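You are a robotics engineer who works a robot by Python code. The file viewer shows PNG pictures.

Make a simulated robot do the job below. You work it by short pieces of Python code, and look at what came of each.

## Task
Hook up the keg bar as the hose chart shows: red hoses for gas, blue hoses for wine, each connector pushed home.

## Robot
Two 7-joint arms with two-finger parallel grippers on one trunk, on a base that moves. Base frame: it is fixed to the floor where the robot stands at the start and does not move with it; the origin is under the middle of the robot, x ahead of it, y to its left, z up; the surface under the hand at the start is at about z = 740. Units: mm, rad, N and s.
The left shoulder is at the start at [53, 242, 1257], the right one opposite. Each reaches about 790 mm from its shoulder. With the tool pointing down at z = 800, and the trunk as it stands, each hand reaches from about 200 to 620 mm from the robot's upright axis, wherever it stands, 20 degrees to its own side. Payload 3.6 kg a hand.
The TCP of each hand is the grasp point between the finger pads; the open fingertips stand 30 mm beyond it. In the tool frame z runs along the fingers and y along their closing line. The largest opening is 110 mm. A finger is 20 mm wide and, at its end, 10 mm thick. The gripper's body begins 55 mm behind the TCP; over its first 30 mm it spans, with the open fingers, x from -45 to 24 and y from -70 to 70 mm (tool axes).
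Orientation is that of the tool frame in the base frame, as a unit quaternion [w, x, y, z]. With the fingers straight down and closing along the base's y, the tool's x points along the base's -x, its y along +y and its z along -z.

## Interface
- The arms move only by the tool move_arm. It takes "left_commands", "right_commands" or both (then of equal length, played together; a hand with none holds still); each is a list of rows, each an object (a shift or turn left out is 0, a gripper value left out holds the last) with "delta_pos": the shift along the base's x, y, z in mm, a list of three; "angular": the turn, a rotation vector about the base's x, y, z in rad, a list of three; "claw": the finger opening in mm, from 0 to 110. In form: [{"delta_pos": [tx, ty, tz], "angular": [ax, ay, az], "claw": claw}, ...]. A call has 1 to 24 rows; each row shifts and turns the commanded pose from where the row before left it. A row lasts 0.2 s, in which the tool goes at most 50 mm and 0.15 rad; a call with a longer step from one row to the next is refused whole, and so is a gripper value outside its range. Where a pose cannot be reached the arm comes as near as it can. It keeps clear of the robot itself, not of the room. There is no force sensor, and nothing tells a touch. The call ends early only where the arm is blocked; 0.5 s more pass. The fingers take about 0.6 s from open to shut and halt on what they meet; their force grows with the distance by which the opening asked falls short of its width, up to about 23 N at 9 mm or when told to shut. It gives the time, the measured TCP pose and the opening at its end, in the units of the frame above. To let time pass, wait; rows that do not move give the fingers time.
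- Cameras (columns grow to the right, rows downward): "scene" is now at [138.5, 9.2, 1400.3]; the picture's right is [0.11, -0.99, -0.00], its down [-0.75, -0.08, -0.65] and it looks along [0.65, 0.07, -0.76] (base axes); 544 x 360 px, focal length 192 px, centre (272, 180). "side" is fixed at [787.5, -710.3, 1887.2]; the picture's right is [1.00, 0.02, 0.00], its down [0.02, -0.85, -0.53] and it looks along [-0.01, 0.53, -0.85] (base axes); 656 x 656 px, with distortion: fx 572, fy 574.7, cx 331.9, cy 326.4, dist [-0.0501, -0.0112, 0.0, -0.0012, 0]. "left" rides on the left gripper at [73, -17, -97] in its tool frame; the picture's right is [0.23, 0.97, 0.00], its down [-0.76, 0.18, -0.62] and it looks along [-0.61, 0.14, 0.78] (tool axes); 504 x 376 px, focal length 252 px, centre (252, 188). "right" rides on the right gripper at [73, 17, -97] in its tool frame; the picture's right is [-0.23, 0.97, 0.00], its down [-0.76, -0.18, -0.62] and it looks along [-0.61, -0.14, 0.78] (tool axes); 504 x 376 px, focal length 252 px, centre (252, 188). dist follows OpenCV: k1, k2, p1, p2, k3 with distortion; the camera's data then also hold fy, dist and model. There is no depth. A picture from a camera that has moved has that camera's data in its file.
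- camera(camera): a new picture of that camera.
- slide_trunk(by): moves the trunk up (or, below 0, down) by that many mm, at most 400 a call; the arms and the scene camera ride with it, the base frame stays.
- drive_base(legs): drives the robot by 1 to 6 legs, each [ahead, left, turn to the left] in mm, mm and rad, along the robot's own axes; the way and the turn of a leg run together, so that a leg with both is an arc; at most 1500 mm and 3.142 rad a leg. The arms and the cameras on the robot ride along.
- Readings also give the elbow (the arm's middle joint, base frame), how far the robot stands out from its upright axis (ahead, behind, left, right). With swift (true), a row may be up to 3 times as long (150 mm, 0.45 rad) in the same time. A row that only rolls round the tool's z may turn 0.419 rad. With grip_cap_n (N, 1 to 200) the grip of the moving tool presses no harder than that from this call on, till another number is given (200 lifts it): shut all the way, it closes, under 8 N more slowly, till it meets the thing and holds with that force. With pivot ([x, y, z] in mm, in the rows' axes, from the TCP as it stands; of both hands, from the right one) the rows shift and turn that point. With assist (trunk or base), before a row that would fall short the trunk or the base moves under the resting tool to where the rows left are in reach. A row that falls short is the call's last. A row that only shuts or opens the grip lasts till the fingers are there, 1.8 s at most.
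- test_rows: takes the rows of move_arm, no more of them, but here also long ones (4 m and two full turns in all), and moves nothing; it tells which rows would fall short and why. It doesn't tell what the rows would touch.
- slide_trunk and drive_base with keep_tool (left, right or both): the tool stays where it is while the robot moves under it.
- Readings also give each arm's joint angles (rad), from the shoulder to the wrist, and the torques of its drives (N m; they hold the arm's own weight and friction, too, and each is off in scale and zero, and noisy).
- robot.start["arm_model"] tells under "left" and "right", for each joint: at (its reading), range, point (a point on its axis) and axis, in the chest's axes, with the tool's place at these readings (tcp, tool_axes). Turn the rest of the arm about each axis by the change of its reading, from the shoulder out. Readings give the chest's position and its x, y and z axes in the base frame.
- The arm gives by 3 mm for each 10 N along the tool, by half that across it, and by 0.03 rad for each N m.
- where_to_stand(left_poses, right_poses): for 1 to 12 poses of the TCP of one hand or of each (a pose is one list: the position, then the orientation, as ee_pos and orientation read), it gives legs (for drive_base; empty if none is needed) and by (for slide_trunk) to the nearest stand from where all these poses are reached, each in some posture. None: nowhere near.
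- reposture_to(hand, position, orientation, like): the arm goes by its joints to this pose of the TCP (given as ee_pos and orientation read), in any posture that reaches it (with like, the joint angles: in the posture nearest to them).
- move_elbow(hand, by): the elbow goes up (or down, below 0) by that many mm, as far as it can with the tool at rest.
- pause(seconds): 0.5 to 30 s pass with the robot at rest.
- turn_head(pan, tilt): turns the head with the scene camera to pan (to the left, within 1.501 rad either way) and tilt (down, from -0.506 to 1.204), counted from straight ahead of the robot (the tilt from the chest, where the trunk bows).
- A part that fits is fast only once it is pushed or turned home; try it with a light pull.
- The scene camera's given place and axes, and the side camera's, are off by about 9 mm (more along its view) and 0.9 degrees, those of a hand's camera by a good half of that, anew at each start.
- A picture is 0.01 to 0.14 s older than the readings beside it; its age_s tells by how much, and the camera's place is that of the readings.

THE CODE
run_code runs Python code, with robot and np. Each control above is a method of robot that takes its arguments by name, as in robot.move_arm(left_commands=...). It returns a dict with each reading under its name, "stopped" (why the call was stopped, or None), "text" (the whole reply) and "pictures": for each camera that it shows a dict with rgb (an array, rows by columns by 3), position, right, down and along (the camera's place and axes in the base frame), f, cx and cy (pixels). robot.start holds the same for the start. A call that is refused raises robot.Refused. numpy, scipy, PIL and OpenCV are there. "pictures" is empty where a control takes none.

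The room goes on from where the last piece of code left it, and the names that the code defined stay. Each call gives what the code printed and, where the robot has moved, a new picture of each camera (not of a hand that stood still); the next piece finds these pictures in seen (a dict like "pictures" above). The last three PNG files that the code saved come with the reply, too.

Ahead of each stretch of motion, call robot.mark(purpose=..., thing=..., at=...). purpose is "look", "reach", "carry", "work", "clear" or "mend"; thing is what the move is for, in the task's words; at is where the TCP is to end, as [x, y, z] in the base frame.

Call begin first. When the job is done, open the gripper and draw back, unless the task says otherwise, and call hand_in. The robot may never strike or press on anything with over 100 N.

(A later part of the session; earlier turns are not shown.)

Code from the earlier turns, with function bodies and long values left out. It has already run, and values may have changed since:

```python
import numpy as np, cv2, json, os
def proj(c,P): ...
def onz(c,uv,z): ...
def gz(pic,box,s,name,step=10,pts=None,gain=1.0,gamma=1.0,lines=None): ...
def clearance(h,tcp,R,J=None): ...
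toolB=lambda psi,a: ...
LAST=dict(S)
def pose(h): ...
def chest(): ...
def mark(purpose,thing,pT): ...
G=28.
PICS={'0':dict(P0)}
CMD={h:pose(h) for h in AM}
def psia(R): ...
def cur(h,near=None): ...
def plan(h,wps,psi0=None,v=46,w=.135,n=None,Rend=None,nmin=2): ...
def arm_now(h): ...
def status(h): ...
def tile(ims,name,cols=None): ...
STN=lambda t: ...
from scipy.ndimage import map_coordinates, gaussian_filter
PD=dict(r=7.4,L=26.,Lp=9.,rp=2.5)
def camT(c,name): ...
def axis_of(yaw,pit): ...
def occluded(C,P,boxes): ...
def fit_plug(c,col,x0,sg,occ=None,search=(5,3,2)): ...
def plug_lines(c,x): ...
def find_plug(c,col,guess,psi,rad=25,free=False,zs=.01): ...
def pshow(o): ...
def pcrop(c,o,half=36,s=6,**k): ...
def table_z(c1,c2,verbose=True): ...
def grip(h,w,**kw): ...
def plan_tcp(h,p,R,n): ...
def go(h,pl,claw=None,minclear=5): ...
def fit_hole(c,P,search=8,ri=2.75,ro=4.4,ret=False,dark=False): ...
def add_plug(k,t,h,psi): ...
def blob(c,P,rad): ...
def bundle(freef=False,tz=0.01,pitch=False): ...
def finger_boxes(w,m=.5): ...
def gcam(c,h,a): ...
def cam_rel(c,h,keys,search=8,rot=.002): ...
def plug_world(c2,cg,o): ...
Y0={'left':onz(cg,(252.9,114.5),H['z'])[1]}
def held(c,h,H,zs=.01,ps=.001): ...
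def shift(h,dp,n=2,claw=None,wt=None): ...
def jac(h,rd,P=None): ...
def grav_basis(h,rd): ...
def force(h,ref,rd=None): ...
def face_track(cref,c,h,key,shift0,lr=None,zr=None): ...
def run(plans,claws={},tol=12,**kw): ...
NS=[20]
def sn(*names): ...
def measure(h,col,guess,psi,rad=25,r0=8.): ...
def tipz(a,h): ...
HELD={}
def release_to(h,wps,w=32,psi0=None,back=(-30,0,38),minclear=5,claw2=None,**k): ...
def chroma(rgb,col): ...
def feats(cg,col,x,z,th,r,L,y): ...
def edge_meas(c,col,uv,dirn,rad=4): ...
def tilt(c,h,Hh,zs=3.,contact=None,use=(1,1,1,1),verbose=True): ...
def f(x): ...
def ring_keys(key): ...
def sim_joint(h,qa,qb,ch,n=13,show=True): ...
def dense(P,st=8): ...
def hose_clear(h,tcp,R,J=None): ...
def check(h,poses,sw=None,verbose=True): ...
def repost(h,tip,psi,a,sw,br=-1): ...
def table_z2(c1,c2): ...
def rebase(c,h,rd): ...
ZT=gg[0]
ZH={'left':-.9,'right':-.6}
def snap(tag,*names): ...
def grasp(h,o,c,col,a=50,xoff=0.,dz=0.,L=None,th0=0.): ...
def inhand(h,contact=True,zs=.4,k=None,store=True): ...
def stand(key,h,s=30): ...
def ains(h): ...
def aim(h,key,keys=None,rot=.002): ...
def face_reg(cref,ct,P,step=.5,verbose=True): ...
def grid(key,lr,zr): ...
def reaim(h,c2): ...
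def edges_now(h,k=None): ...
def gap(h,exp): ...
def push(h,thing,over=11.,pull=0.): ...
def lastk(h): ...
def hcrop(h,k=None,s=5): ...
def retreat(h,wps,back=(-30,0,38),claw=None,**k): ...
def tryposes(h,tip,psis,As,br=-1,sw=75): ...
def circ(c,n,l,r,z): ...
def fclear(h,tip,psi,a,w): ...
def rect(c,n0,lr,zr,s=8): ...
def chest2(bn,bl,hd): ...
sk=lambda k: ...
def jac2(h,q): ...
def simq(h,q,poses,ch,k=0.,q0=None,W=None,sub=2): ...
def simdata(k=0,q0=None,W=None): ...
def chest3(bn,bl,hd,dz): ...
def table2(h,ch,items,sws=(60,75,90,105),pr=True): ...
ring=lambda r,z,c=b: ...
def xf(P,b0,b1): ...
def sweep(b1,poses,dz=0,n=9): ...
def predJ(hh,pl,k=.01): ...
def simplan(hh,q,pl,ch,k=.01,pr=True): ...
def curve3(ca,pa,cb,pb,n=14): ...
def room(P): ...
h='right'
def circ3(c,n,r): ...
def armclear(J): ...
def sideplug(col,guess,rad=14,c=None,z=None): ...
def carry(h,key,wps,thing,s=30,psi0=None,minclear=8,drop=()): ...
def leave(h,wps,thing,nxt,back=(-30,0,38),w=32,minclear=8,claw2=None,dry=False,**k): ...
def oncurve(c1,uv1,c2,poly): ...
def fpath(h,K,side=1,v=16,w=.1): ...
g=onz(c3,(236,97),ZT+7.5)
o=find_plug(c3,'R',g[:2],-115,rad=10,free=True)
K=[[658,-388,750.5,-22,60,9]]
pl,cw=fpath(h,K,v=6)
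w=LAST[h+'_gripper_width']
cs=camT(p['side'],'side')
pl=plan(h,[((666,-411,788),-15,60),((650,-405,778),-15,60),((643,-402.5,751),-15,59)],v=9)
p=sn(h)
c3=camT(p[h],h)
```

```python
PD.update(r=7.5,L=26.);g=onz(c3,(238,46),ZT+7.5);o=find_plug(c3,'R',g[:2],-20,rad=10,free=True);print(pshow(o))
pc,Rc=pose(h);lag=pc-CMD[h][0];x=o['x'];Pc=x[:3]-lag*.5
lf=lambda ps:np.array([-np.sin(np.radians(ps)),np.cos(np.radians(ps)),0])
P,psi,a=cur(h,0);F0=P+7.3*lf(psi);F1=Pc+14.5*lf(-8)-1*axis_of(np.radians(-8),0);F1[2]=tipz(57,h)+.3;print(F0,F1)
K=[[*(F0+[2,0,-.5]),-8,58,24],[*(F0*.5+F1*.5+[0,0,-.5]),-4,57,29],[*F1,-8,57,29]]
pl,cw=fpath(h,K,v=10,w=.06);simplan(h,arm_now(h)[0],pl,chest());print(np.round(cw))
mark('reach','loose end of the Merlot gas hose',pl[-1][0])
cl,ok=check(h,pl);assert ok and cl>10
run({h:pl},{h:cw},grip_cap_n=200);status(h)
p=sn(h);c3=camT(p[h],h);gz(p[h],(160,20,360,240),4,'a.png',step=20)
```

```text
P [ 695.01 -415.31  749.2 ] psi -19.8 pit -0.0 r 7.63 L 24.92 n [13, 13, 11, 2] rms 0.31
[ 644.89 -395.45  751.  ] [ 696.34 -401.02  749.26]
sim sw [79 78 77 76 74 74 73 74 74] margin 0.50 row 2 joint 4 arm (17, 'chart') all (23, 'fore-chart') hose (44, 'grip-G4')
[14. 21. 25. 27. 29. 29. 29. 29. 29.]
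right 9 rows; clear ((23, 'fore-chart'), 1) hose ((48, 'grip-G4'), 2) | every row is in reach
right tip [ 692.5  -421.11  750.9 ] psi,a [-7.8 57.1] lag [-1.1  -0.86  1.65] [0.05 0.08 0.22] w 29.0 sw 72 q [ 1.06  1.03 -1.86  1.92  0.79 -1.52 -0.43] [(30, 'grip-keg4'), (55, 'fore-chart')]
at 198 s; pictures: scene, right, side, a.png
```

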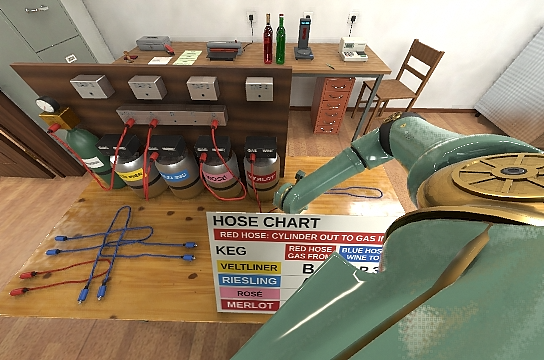

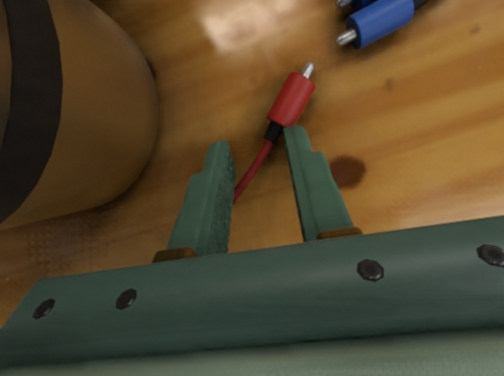

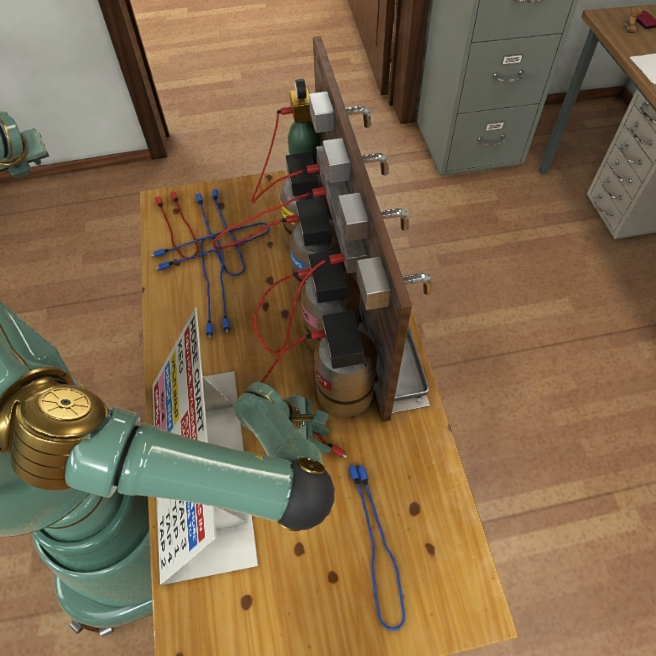

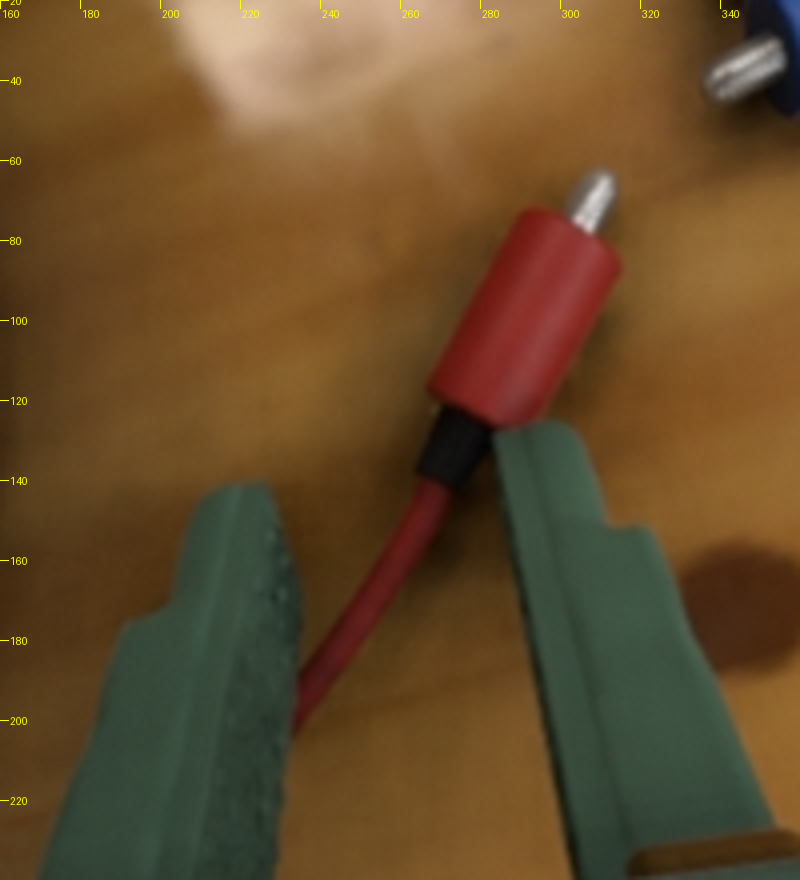

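```python
PD.update(r=7.5,L=26.);g=onz(c3,(291,99),ZT+7.5);o=find_plug(c3,'R',g[:2],-48,rad=10,free=True);print(pshow(o))
print('hose',onz(c3,(268,142),ZT+9),onz(c3,(236,198),ZT+18))
pc,Rc=pose(h);lag=pc-CMD[h][0];x=o['x'];Pc=x[:3]-lag
P,psi,a=cur(h,0);F0=P+19.5*lf(psi);F1=Pc+15.5*lf(-36);F1[2]=tipz(57,h);print(F0,F1)
K=[[*F0,-14,57,42],[*(F0*.75+F1*.25),-30,57,44],[*F1,-36,57,38]]
pl,cw=fpath(h,K,v=10,w=.1);qs,Js=simplan(h,arm_now(h)[0],pl,chest())
for (p_,R_),w in zip(pl,cw):
    t=p_+G*R_[:,2];ps=psia(R_)[0];d=axis_of(np.radians(ps),0);rel=lambda Q:np.round([(Q-t)@d,(Q-t)@lf(ps)],1);ax_=axis_of(x[3],0)
    print(t.round(),round(ps),round(w),clearance(h,p_,R_)[0],'rear',rel(Pc-13*ax_),'nose',rel(Pc+13*ax_),'blue pin',rel(np.array([722,-468,749])))
```

```text
P [ 712.06 -445.79  749.2 ] psi -47.5 pit -0.0 r 7.69 L 24.57 n [13, 13, 11, 2] rms 0.52
hose [ 695.9  -427.73  750.7 ] [ 672.93 -403.16  759.7 ]
[ 696.34 -401.02  749.26] [ 722.28 -432.39  748.96]
sim sw [74 75 77 78 79 79 78 78] margin 0.61 row 0 joint 4 arm (45, 'keg4') all (17, 'grip-keg4') hose (42, 'wrist-G4')
[ 691. -426.  749.] -13 41 (29, 'grip-keg4') rear [15.5 -6.1] nose [ 36.9 -20.8] blue pin [ 40. -34.]
[ 689. -427.  749.] -18 43 (26, 'grip-keg4') rear [17.7 -3.2] nose [ 40.3 -15.9] blue pin [ 44.6 -28.7]
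[ 688. -429.  749.] -24 44 (22, 'grip-keg4') rear [17.8  0.4] nose [ 41.6 -10. ] blue pin [ 47.1 -22.3]
[ 689. -431.  749.] -29 44 (19, 'grip-keg4') rear [16.   3.7] nose [40.6 -4.7] blue pin [ 47.1 -16.6]
[ 691. -434.  749.] -31 44 (18, 'grip-keg4') rear [12.4  6.1] nose [37.4 -1.2] blue pin [ 44.4 -12.7]
[ 695. -439.  749.] -34 43 (17, 'grip-keg4') rear [6.2 8.1] nose [31.4  1.9] blue pin [39.  -9.3]
[ 701. -445.  749.] -35 41 (17, 'grip-keg4') rear [-2.4  9.7] nose [23.1  4.3] blue pin [30.9 -6.7]
[ 708. -452.  749.] -36 38 (18, 'grip-keg4') rear [-12.7  11.1] nose [12.7  5.9] blue pin [20.7 -5. ]
at 198 s; pictures: none, as the robot has not moved
```

```python
F1=Pc+17*lf(-37);F1[2]=tipz(57,h)
K=[[*F0,-14,57,42],[*(F0*.75+F1*.25),-30,57,44],[*F1,-37,57,36]]
pl,cw=fpath(h,K,v=13,w=.11);go(h,pl,claw=cw,minclear=9)
p=sn(h);c3=camT(p[h],h);gz(p[h],(160,20,360,240),4,'a.png',step=20)
```

```text
right 7 rows; clear ((15, 'grip-keg4'), 5) hose ((41, 'wrist-G4'), 4) | every row is in reach
right tip [ 710.26 -450.34  749.07] psi,a [-37.   57.2] lag [ 0.76 -0.66  0.15] [ 0.1   0.14 -0.01] w 35.7 sw 76 q [ 1.04  0.99 -1.74  1.77  1.13 -1.72 -0.11] [(15, 'grip-keg4'), (37, 'wrist-keg4')]
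at 200 s; pictures: scene, right, side, a.png
```

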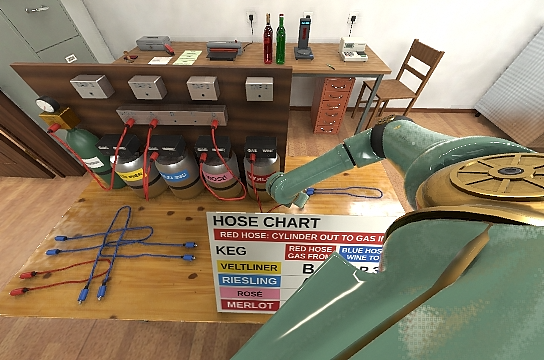

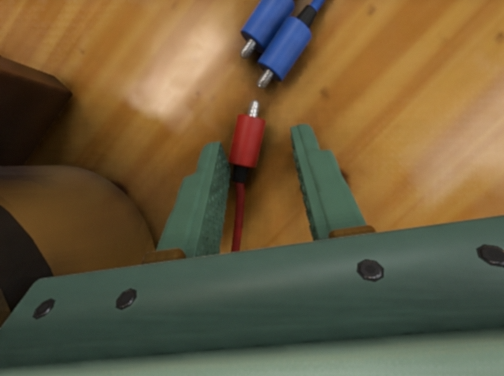

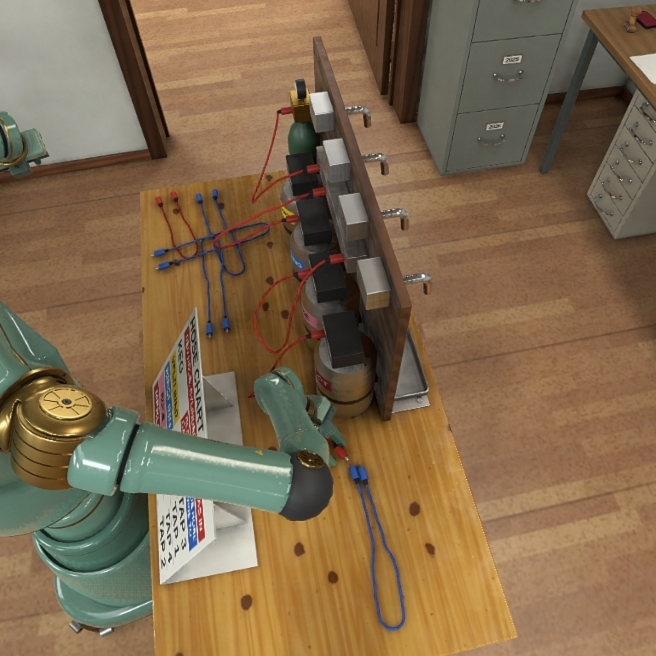

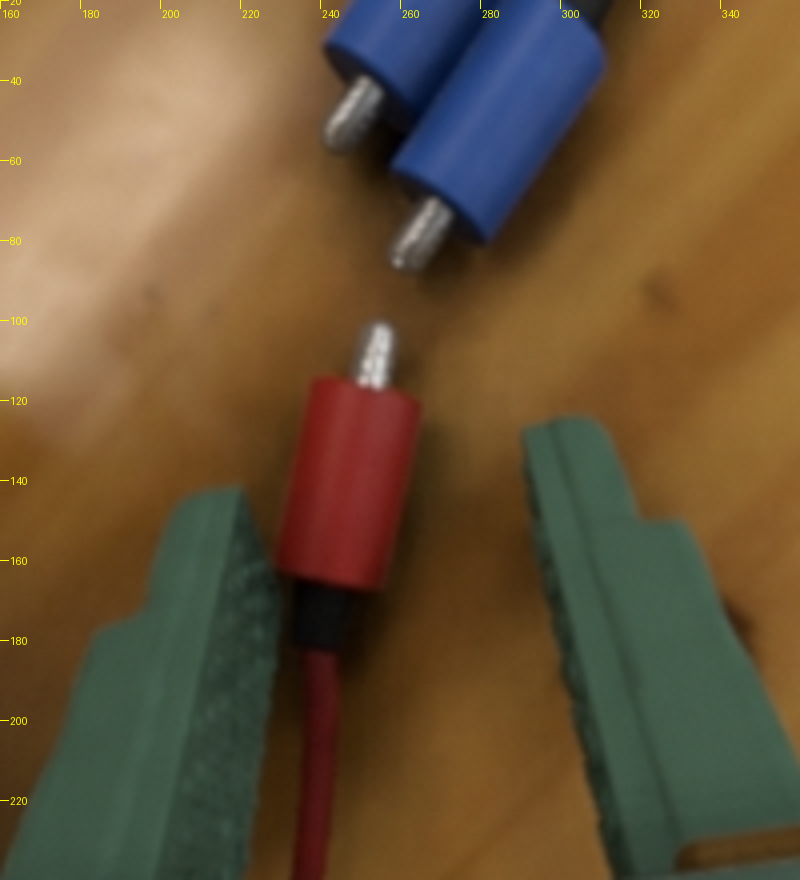

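```python
PD.update(r=7.5,L=26.);g=onz(c3,(247,140),ZT+7.5);o=find_plug(c3,'R',g[:2],-56,rad=10,free=True);print(pshow(o))
pc,Rc=pose(h);tipc=pc+G*Rc[:,2];x=o['x'];d=axis_of(np.radians(-37),0);al,la=(x[:3]-tipc)@d,(x[:3]-tipc)@lf(-37);print(al,la)
P,psi,a=cur(h,0);t=P+d*(al-.5)+lf(-37)*min(la,3);t[2]=tipz(57,h)
pl=plan(h,[(t,-38,57)],v=5,nmin=2);go(h,pl,claw=list(np.linspace(34,24,len(pl))),minclear=7)
grip(h,0);status(h)
Hh=dict(col='R',r=7.5,L=25.7,a=57,x=0.,th=0.,sL=.05);Hh['z']=ZH[h]-(tipz(57,h)-tipz(50,h));HELD[h]=Hh
p=sn(h);Hh['pic']=str(NS[0]);tile(inhand(h,contact=True,zs=.6),'a.png')
```

```text
P [ 718.41 -450.06  749.2 ] psi -60.2 pit 0.0 r 7.73 L 25.98 n [13, 13, 11, 11] rms 0.42
6.337683596468533 5.13212667117229
right 3 rows; clear ((11, 'grip-keg4'), 2) hose ((43, 'wrist-G4'), 2) | every row is in reach
right tip [ 716.39 -451.25  747.46] psi,a [-37.9  57.2] lag [ 0.42 -0.49 -1.45] [0.13 0.18 0.12] w 23.9 sw 76 q [ 1.04  0.98 -1.73  1.74  1.14 -1.7  -0.12] [(11, 'grip-keg4'), (31, 'wrist-keg4')]
right tip [ 715.16 -451.74  750.07] psi,a [-37.8  57.2] lag [-0.8  -0.94  1.15] [0.   0.24 0.19] w 14.8 sw 75 q [ 1.07  0.98 -1.77  1.74  1.15 -1.7  -0.11] [(12, 'grip-keg4'), (33, 'wrist-keg4')]
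tilt fit x 0.40 z -0.79 pitch 4.1 L 25.62  pin z 0.56 res [-1.   4.9 -4.5  0.3 -3.3 -1.6  0.2]
at 202 s; pictures: scene, right, side, a.png
```

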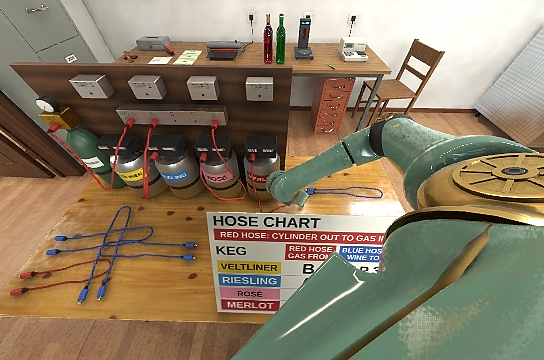

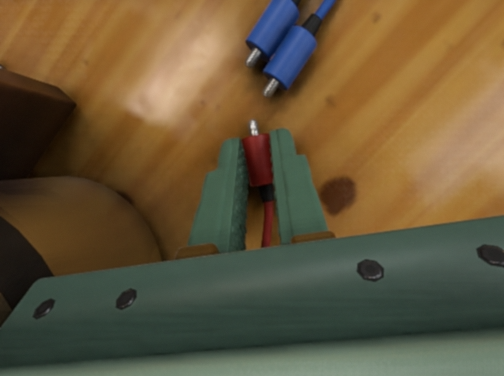

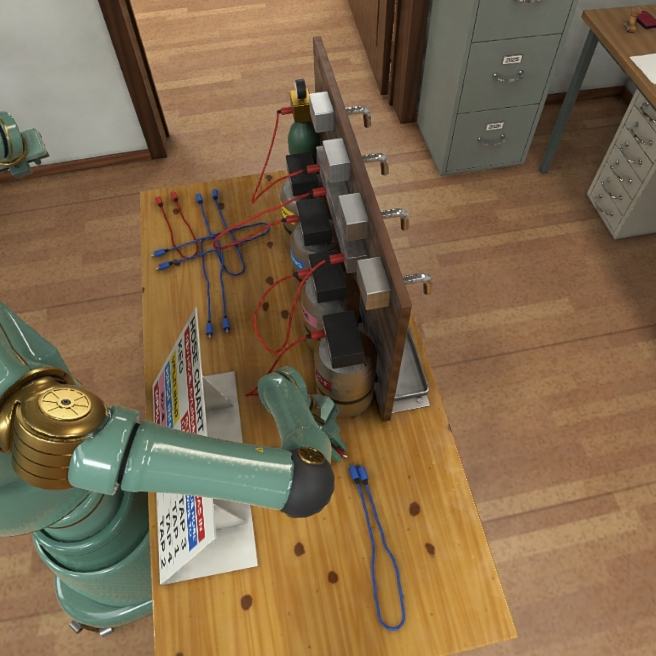

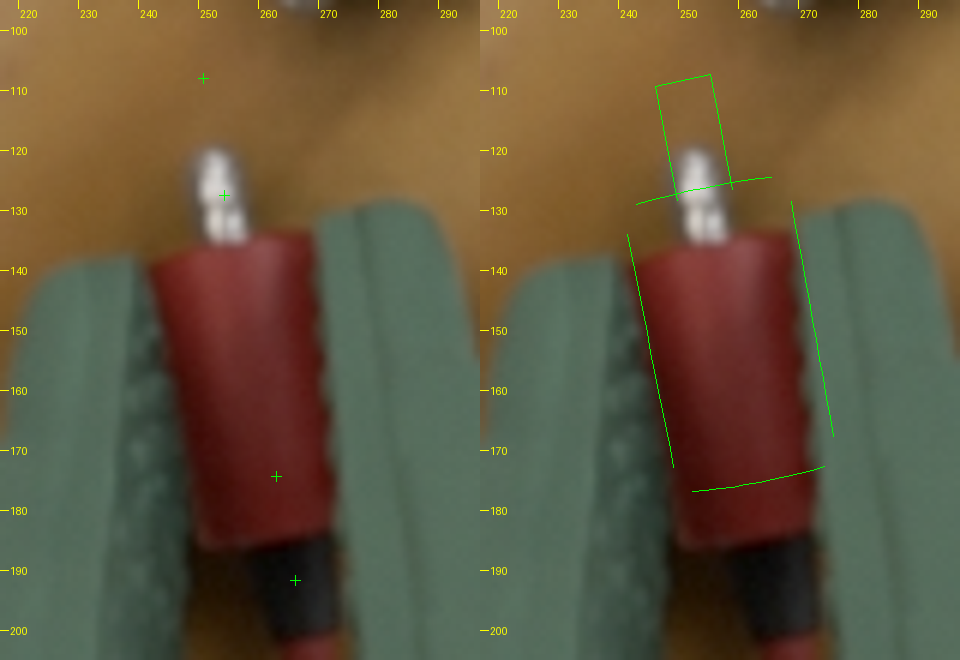

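```python
Hh['x']=-5.2;Hh['z']=Hh['z0'];Hh['th']=0;Hh['L']=25.7;inhand(h,contact=True,zs=.6)
def reslide(h,dx,w=19):
    P,psi,a=cur(h);d=axis_of(np.radians(psi),0);pl=plan(h,[(P-d*dx,psi,a)],v=12,nmin=1,n=1)
    mark('mend','connector grip',pl[-1][0]);grip(h,w);run({h:pl})
    p=sn(h);c=camT(p[h],h);pc,Rc=pose(h);tipc=pc+G*Rc[:,2];PD.update(r=7.5,L=26.)
    o=find_plug(c,HELD[h]['col'],tipc[:2],psi,rad=10,free=True);print(pshow(o),'along %.1f'%((o['x'][:3]-tipc)@d))
    return gz(c,(190,90,320,220),7,'a.png',step=20,lines=plug_lines(c,o['x'])),o
im,o=reslide(h,6.5)
```

```text
tilt fit x -5.17 z -0.12 pitch -2.0 L 25.68  pin z -0.77 res [ 0.7  0.3 -0.2 -0.8 -1.4 -0.4 -0.1]
blob far [ 699.74 -436.93  749.2 ]
Traceback (most recent call last):
  File "code132", line 9, in <module>
    im,o=reslide(h,6.5)
         ~~~~~~~^^^^^^^
  File "code132", line 7, in reslide
    o=find_plug(c,HELD[h]['col'],tipc[:2],psi,rad=10,free=True);print(pshow(o),'along %.1f'%((o['x'][:3]-tipc)@d))
                                                                      ~~~~~^^^
  File "code19", line 70, in pshow
    def pshow(o): x=o['x'];return 'P %s psi %.1f pit %.1f r %.2f L %.2f n %s rms %.2f'%(x[:3],np.degrees(x[3]),np.degrees(x[4]),x[5],x[6],o['n'],o['rms'])
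                    ~^^^^^
TypeError: 'NoneType' object is not subscriptable
at 203 s; pictures: scene, right, side
```

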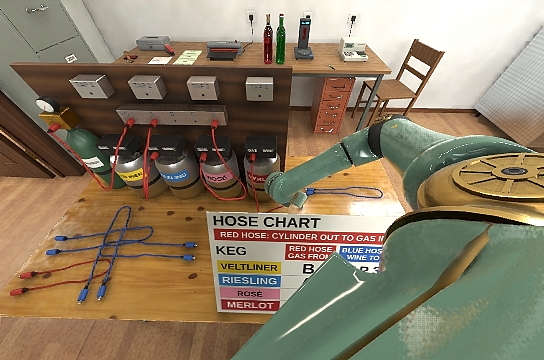

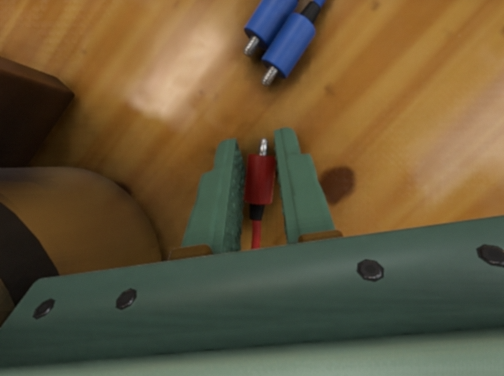

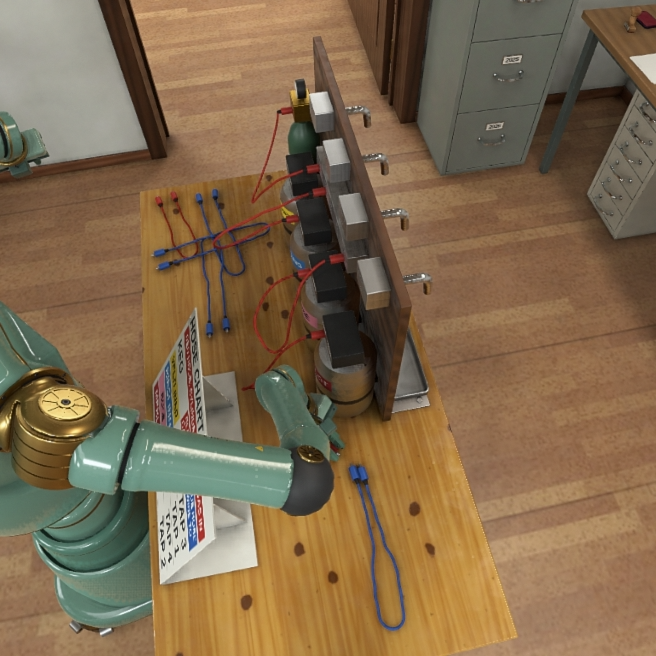

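```python
p=sn(h);c3=camT(p[h],h);PD.update(r=7.5,L=26.);g=onz(c3,(261,180),ZT+7.5);o=find_plug(c3,'R',g[:2],-52,rad=10,free=True);print(pshow(o))
pc,Rc=pose(h);tipc=pc+G*Rc[:,2];x=o['x'];d=axis_of(np.radians(-38),0);al,la=(x[:3]-tipc)@d,(x[:3]-tipc)@lf(-38);print(al,la,cur(h))
for ps in(-38,-42,-46):
    t=cur(h)[0]+(x[:3]-tipc)-3*axis_of(np.radians(ps),0);t[2]=749;R=toolB(ps,57);print(ps,t.round(1),clearance(h,t-G*R[:,2],R)[:2],hose_clear(h,t-G*R[:,2],R)[:1])
gz(p[h],(190,110,320,240),7,'a.png',step=20,lines=plug_lines(c3,o['x']))
```

```text
P [ 700.11 -436.9   749.2 ] psi -55.3 pit 0.0 r 7.66 L 25.85 n [13, 13, 11, 11] rms 0.50
-14.730607659345289 2.1330061975335353 (array([ 710.9 , -446.84,  748.96]), np.float64(-38.0), np.float64(57.000000000000014))
-38 [ 698.2 -434.2  749. ] [(9, 'grip-keg4'), (38, 'wrist-keg4')] [(29, 'wrist-G4')]
-42 [ 698.4 -434.1  749. ] [(6, 'grip-keg4'), (32, 'wrist-keg4')] [(22, 'wrist-G4')]
-46 [ 698.5 -433.9  749. ] [(3, 'grip-keg4'), (26, 'wrist-keg4')] [(15, 'wrist-G4')]
at 203 s; pictures: a.png
```

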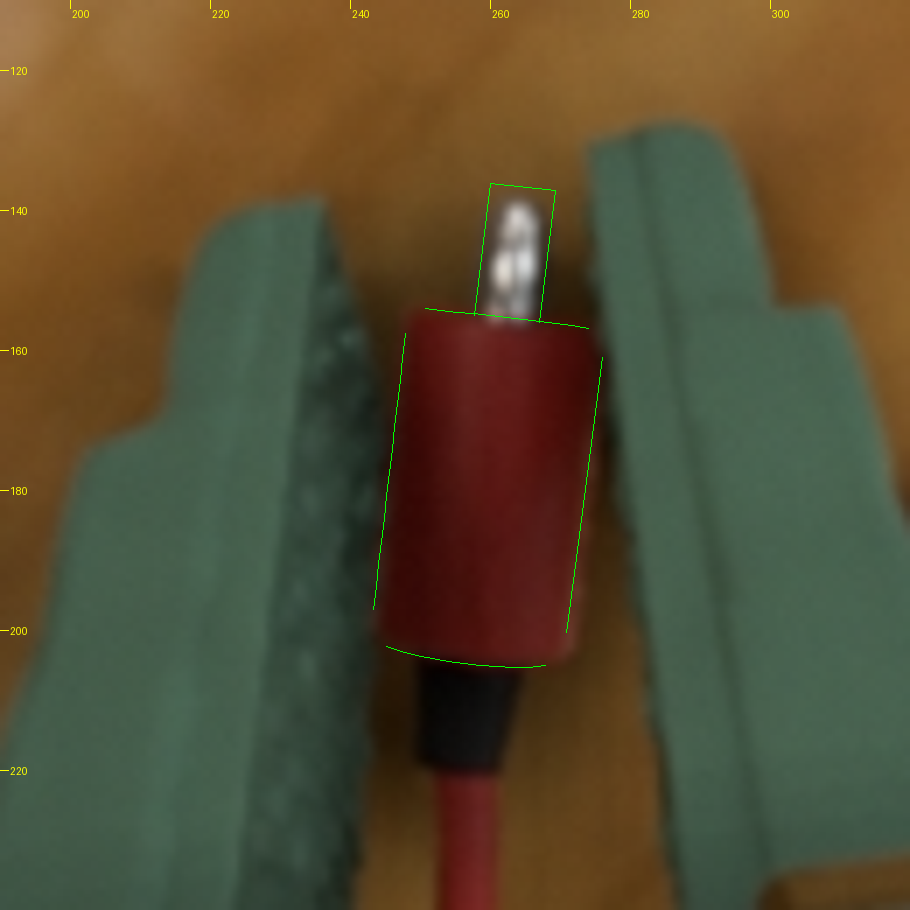

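```python
P,psi,a=cur(h,0);t=P-d*20+lf(-38)*1.0
pl=plan(h,[(t,-38,57)],v=14,n=2);cl,ok=check(h,pl);assert ok and cl>=8
run({h:pl+[pl[-1]]},{h:[27,27,0]});status(h)
if LAST[h+'_gripper_width']>16: grip(h,0);status(h)
p=sn(h);Hh['pic']=str(NS[0])
def guessx(h):
    Hh=HELD[h];c=PICS[Hh['pic']][h];cg=gcam(c,h,Hh['a'])[0];M=chroma(c['rgb'],Hh['col']);xs=np.arange(-35,35,.5)
    uv=proj(cg,np.array([[x,Y0[h]+y,7.5] for x in xs for y in(-5,5)]));v=map_coordinates(M,[uv[:,1]-.5,uv[:,0]-.5],order=1).reshape(-1,2).min(1)
    sc=[v[np.abs(xs-x)<12.5].mean()-.5*v[(np.abs(xs-x)>13.5)&(np.abs(xs-x)<18)].mean() for x in np.arange(-14,14,.5)];Hh['x']=float(np.arange(-14,14,.5)[np.argmax(sc)]);return Hh['x']
Hh.update(z=Hh['z0'],th=0,L=25.7);print(guessx(h));tile(inhand(h,contact=True,zs=.6),'a.png')
```

```text
right 2 rows; clear ((10, 'grip-keg4'), 0) hose ((29, 'wrist-G4'), 1) | every row is in reach
right tip [ 695.86 -434.4   748.68] psi,a [-37.8  56.8] lag [-0.03 -0.68 -0.35] [-0.1  -0.24  0.23] w 14.9 sw 78 q [ 1.06  0.93 -1.77  1.77  1.18 -1.78 -0.02] [(11, 'grip-keg4'), (41, 'wrist-keg4')]
-10.0
tilt fit x -11.45 z 0.10 pitch -3.5 L 25.68  pin z -1.07 res [ 0.9  0.3 -0.3 -0.9 -1.6 -0.4 -0.2]
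at 205 s; pictures: scene, right, side, a.png
```

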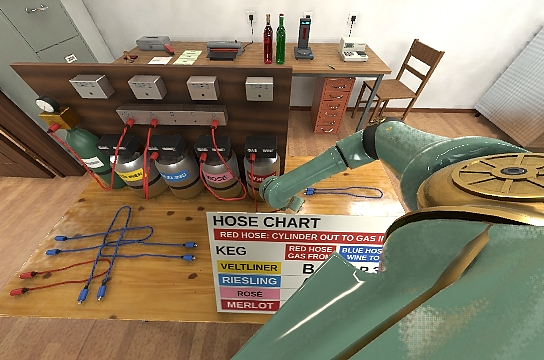

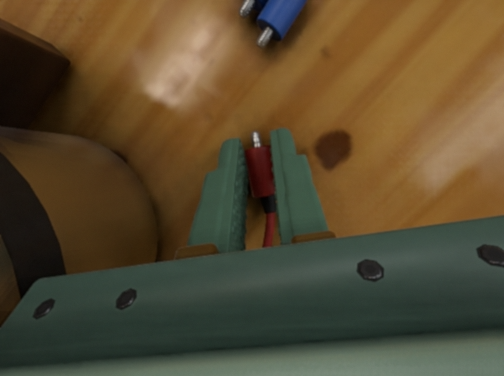

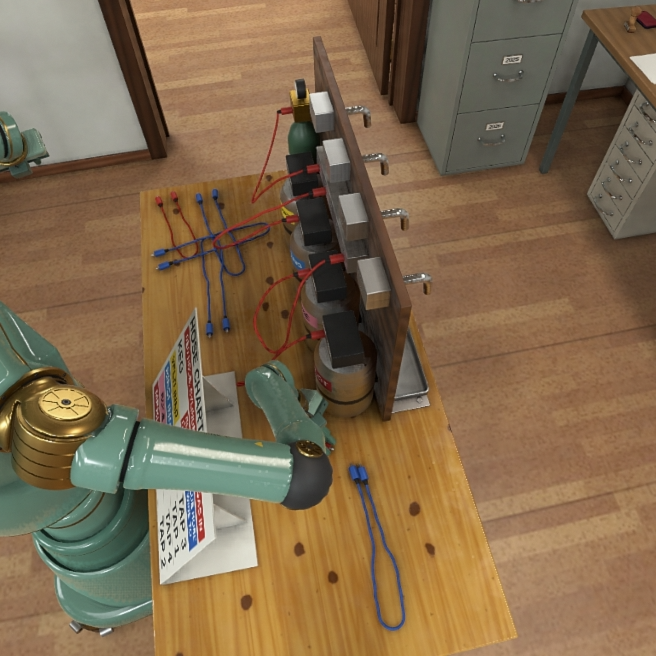

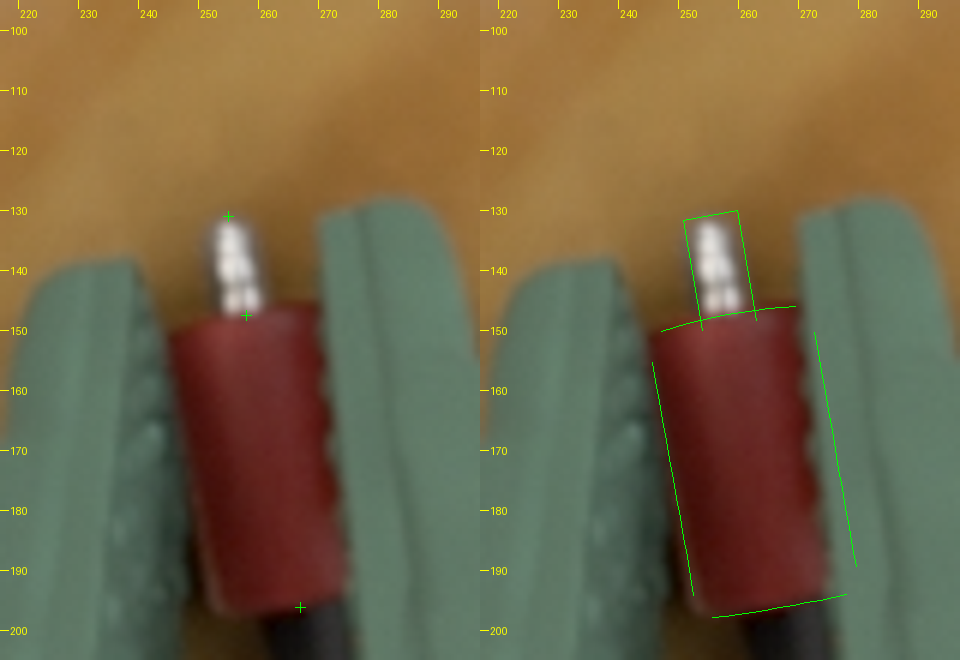

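```python
z0=tipz(57,h)
pl=plan(h,[((690,-410,z0+3),-14,57),((690,-380,z0),4,57)],v=16,w=.13);qs,Js=simplan(h,arm_now(h)[0],pl,chest())
mark('mend','connector grip',pl[-1][0]);go(h,pl,minclear=9)
def reslide(h,dx,w=19):
    P,psi,a=cur(h);d=axis_of(np.radians(psi),0);pl=plan(h,[(P-d*dx,psi,a)],v=12,nmin=1,n=1)
    grip(h,w);run({h:pl})
    p=sn(h);c=camT(p[h],h);pc,Rc=pose(h);tipc=pc+G*Rc[:,2];PD.update(r=7.5,L=26.)
    gz(c,(190,70,320,220),6,'a.png',step=20)
    o=find_plug(c,HELD[h]['col'],tipc[:2],psi,rad=22,free=True);print(pshow(o),'along %.1f lateral %.1f'%((o['x'][:3]-tipc)@d,(o['x'][:3]-tipc)@lf(psi)))
    gz(c,(190,70,320,220),6,'a.png',step=20,lines=plug_lines(c,o['x']));return o
o=reslide(h,11.5,w=18.5)
```

```text
sim sw [78 78 78 77 76 76 75 75] margin 0.61 row 5 joint 4 arm (52, 'keg4') all (11, 'grip-keg4') hose (39, 'wrist-G4')
right 8 rows; clear ((11, 'grip-keg4'), 0) hose ((43, 'grip-G4'), 7) | every row is in reach
right tip [ 689.92 -382.26  747.7 ] psi,a [ 3.7 56.7] lag [-0.21 -2.11 -1.35] [-0.14 -0.31 -0.31] w 14.8 sw 74 q [ 1.08  0.99 -1.87  1.9   0.71 -1.45 -0.59] [(24, 'cam-keg4'), (24, 'grip-keg4')]
P [ 684.76 -382.09  749.2 ] psi 5.4 pit 0.0 r 7.40 L 26.00 n [10, 11, 0, 0] rms 0.65 along 5.9 lateral -1.3
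at 208 s; pictures: scene, right, side, a.png
```

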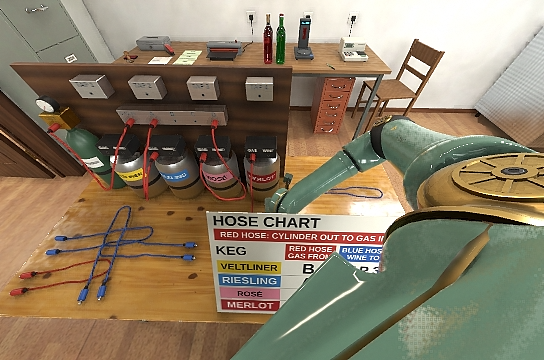

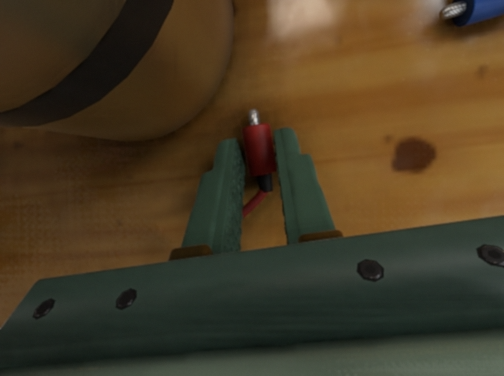

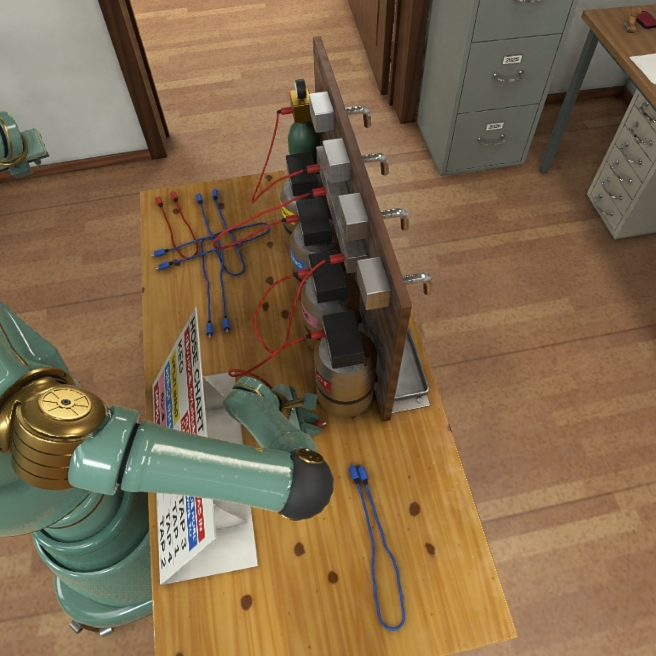

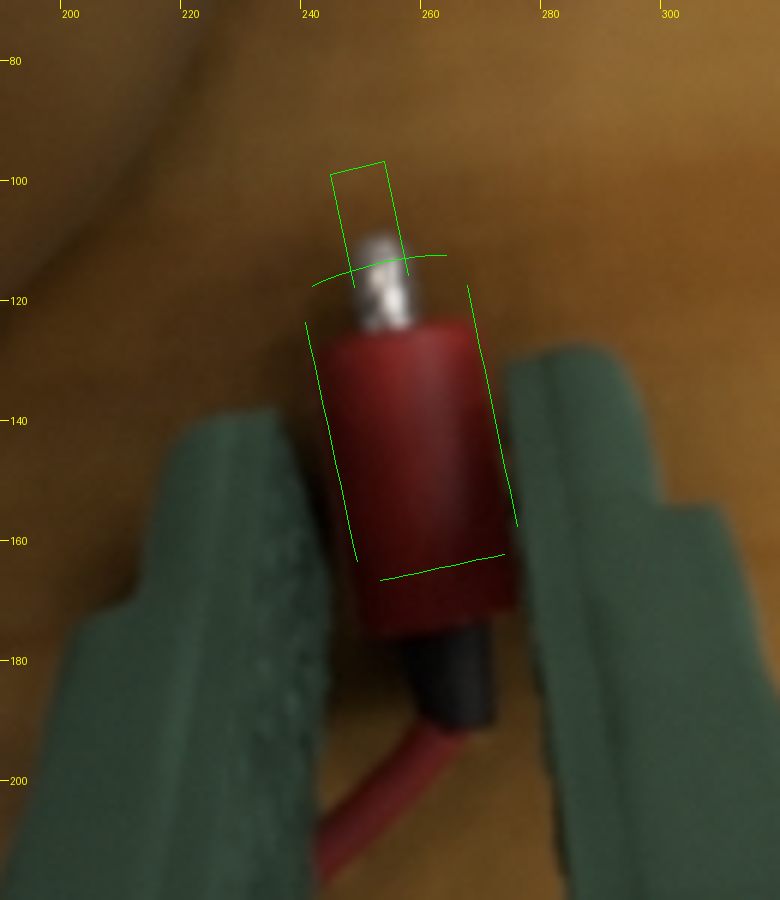

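```python
grip(h,0);status(h)
p=sn(h);Hh['pic']=str(NS[0]);Hh.update(z=Hh['z0'],th=0,L=25.7);print(guessx(h));tile(inhand(h,contact=True,zs=.5),'a.png')
```

```text
right tip [ 679.11 -380.97  749.07] psi,a [ 3.7 56.8] lag [ 0.49 -0.03  0.05] [-0.14 -0.2  -0.3 ] w 14.8 sw 75 q [ 1.06  0.98 -1.87  1.93  0.71 -1.49 -0.56] [(29, 'cam-keg4'), (33, 'grip-table')]
1.0
tilt fit x 0.14 z 0.09 pitch -0.7 L 25.70  pin z -0.15 res [ 0.9 -0.6  0.9 -1.2 -0.7 -0.1 -0. ]
at 209 s; pictures: scene, right, side, a.png
```

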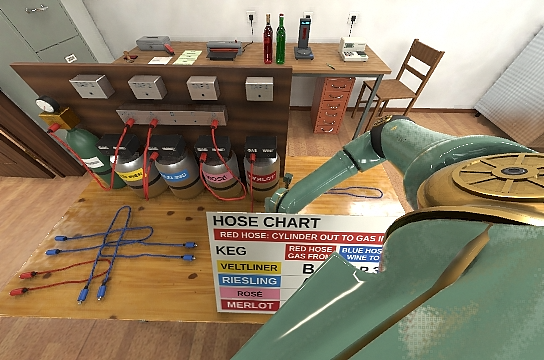

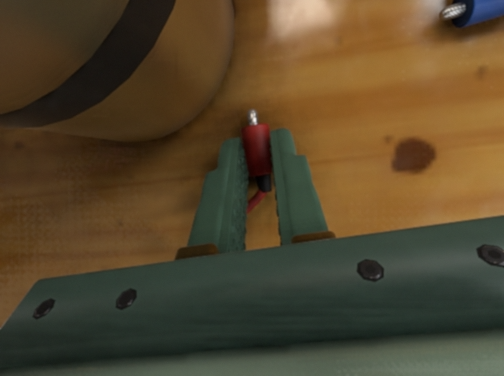

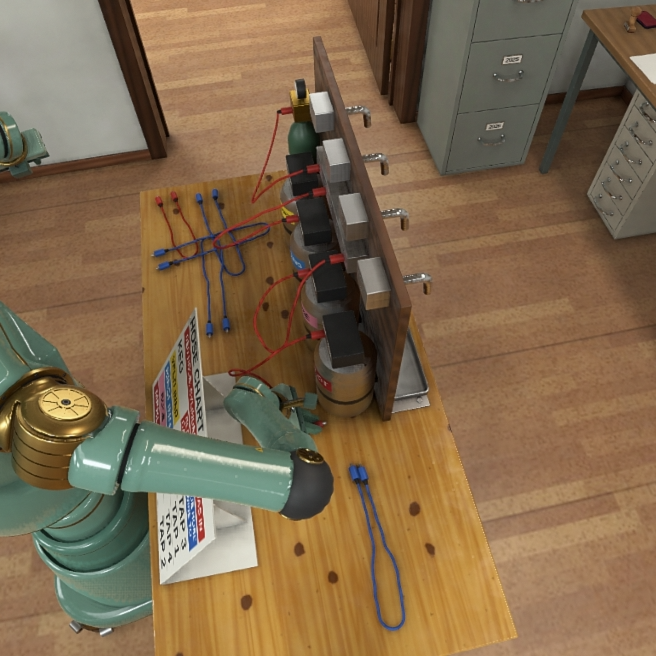

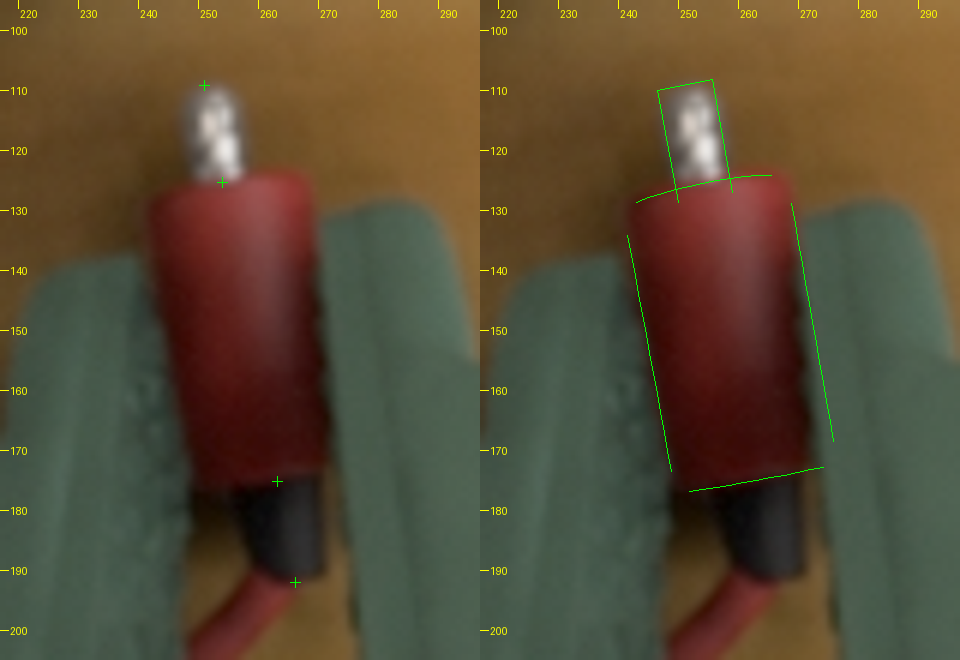

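```python
carry(h,'C',[((692,-392,830),0,57),((688,-382,985),-14,57),((675,-295,1070),-10),((680,-175,1082),-2),((712,-123,1052),0)],'Merlot gas hose to manifold port C',drop=['G4'])
aim(h,'C').save('b.png')
p=sn('side','scene');gz(p['scene'],(150,90,320,230),6,'a.png',step=10)
```

```text
sim sw [ 75  77  80  83  86  88  90  89  89  89  91  94 100 104 106] margin 0.20 row 6 joint 4 arm (31, 'chart') all (21, 'grip-keg4') hose (30, 'grip-D')
right 15 rows; clear ((21, 'grip-keg4'), 3) hose ((30, 'grip-D'), 14) | every row is in reach
right tip [ 736.27 -119.51 1034.87] psi,a [ 0.1 56.1] lag [-0.14 -0.53 -0.85] [ 0.13 -0.21  0.07] w 14.8 sw 98 q [ 1.57  0.41 -1.43  1.43  1.6  -2.14 -0.74] [(36, 'grip-plugD'), (46, 'cam-tap3')]
(106, 'tap4')
edge change since grasp [ 0.2 -0.3 -0.4]
rings ['B', 'C'] cam shift [-0.03  0.11 -0.74] [-0.  0.  0.] res 0.01 sd z 0.32
offset to socket [-30.14  -0.27  -1.67] axis [0.06 0.19]
at 212 s; pictures: scene, right, side, b.png, a.png
```

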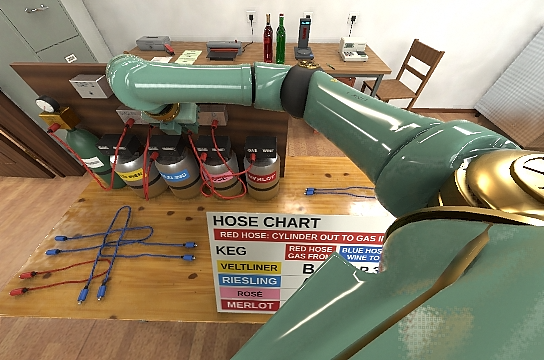

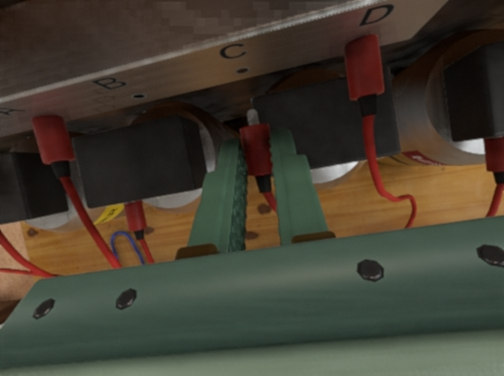

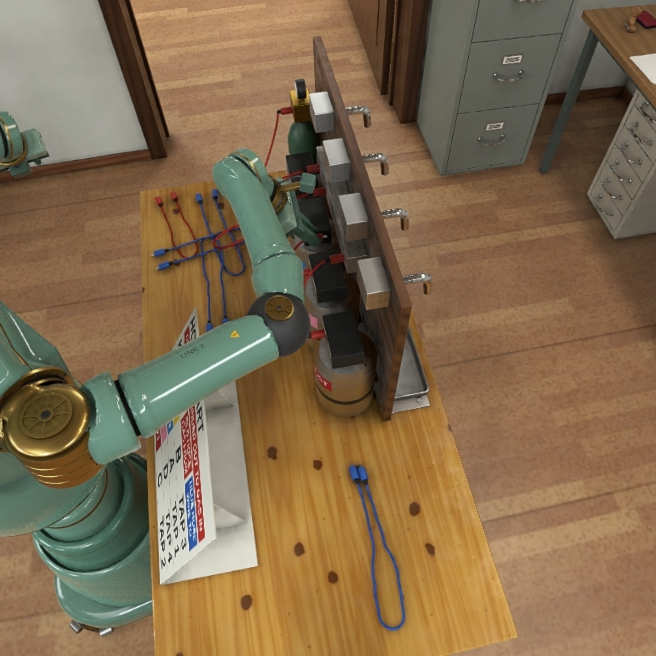

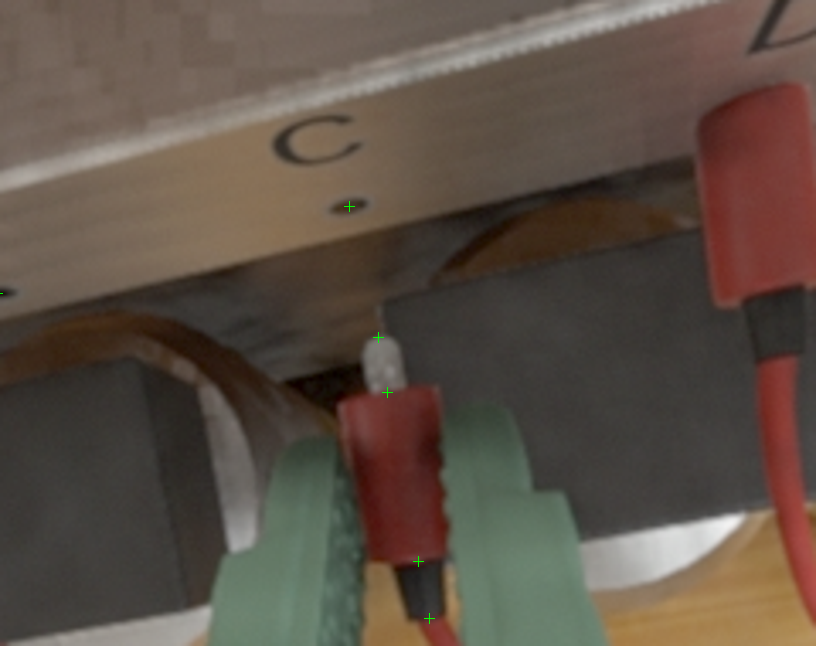

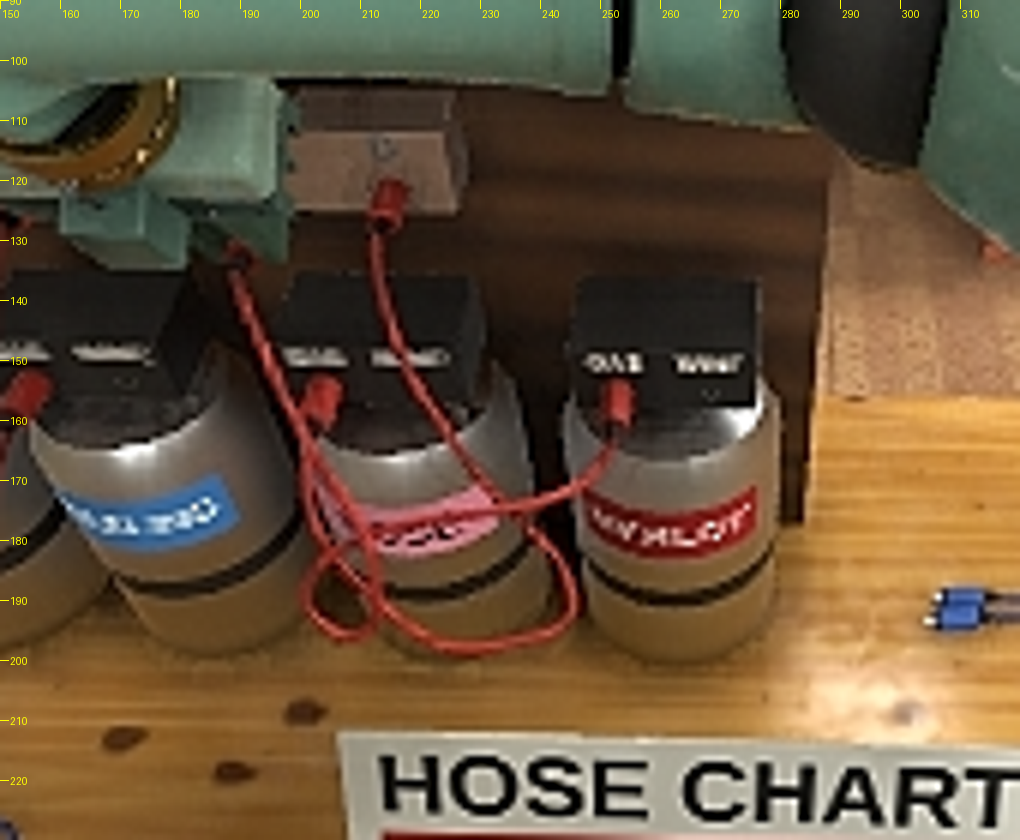

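```python
push(h,'red hose connector into manifold port C');
```

```text
front-socket [-4.38  0.45  0.66] match 0.75 force [10.6  0.9 -0. ] lag [-5.3 -1.4 -1. ] slip [ 0.1 -0.   0.1]
front-socket [-0.27  0.39  0.7 ] match 0.74 force [21.5  4.7  2. ] lag [-9.6  0.2 -0.6] slip [-0.1 -0.1  0.1]
front-socket [-0.28  0.37  0.7 ] match 0.76 force [4.5 0.9 0.1] lag [ 1.1  0.1 -1. ] slip [-0.1 -0.1 -0. ]
at 215 s; pictures: scene, right, side, a.png
```

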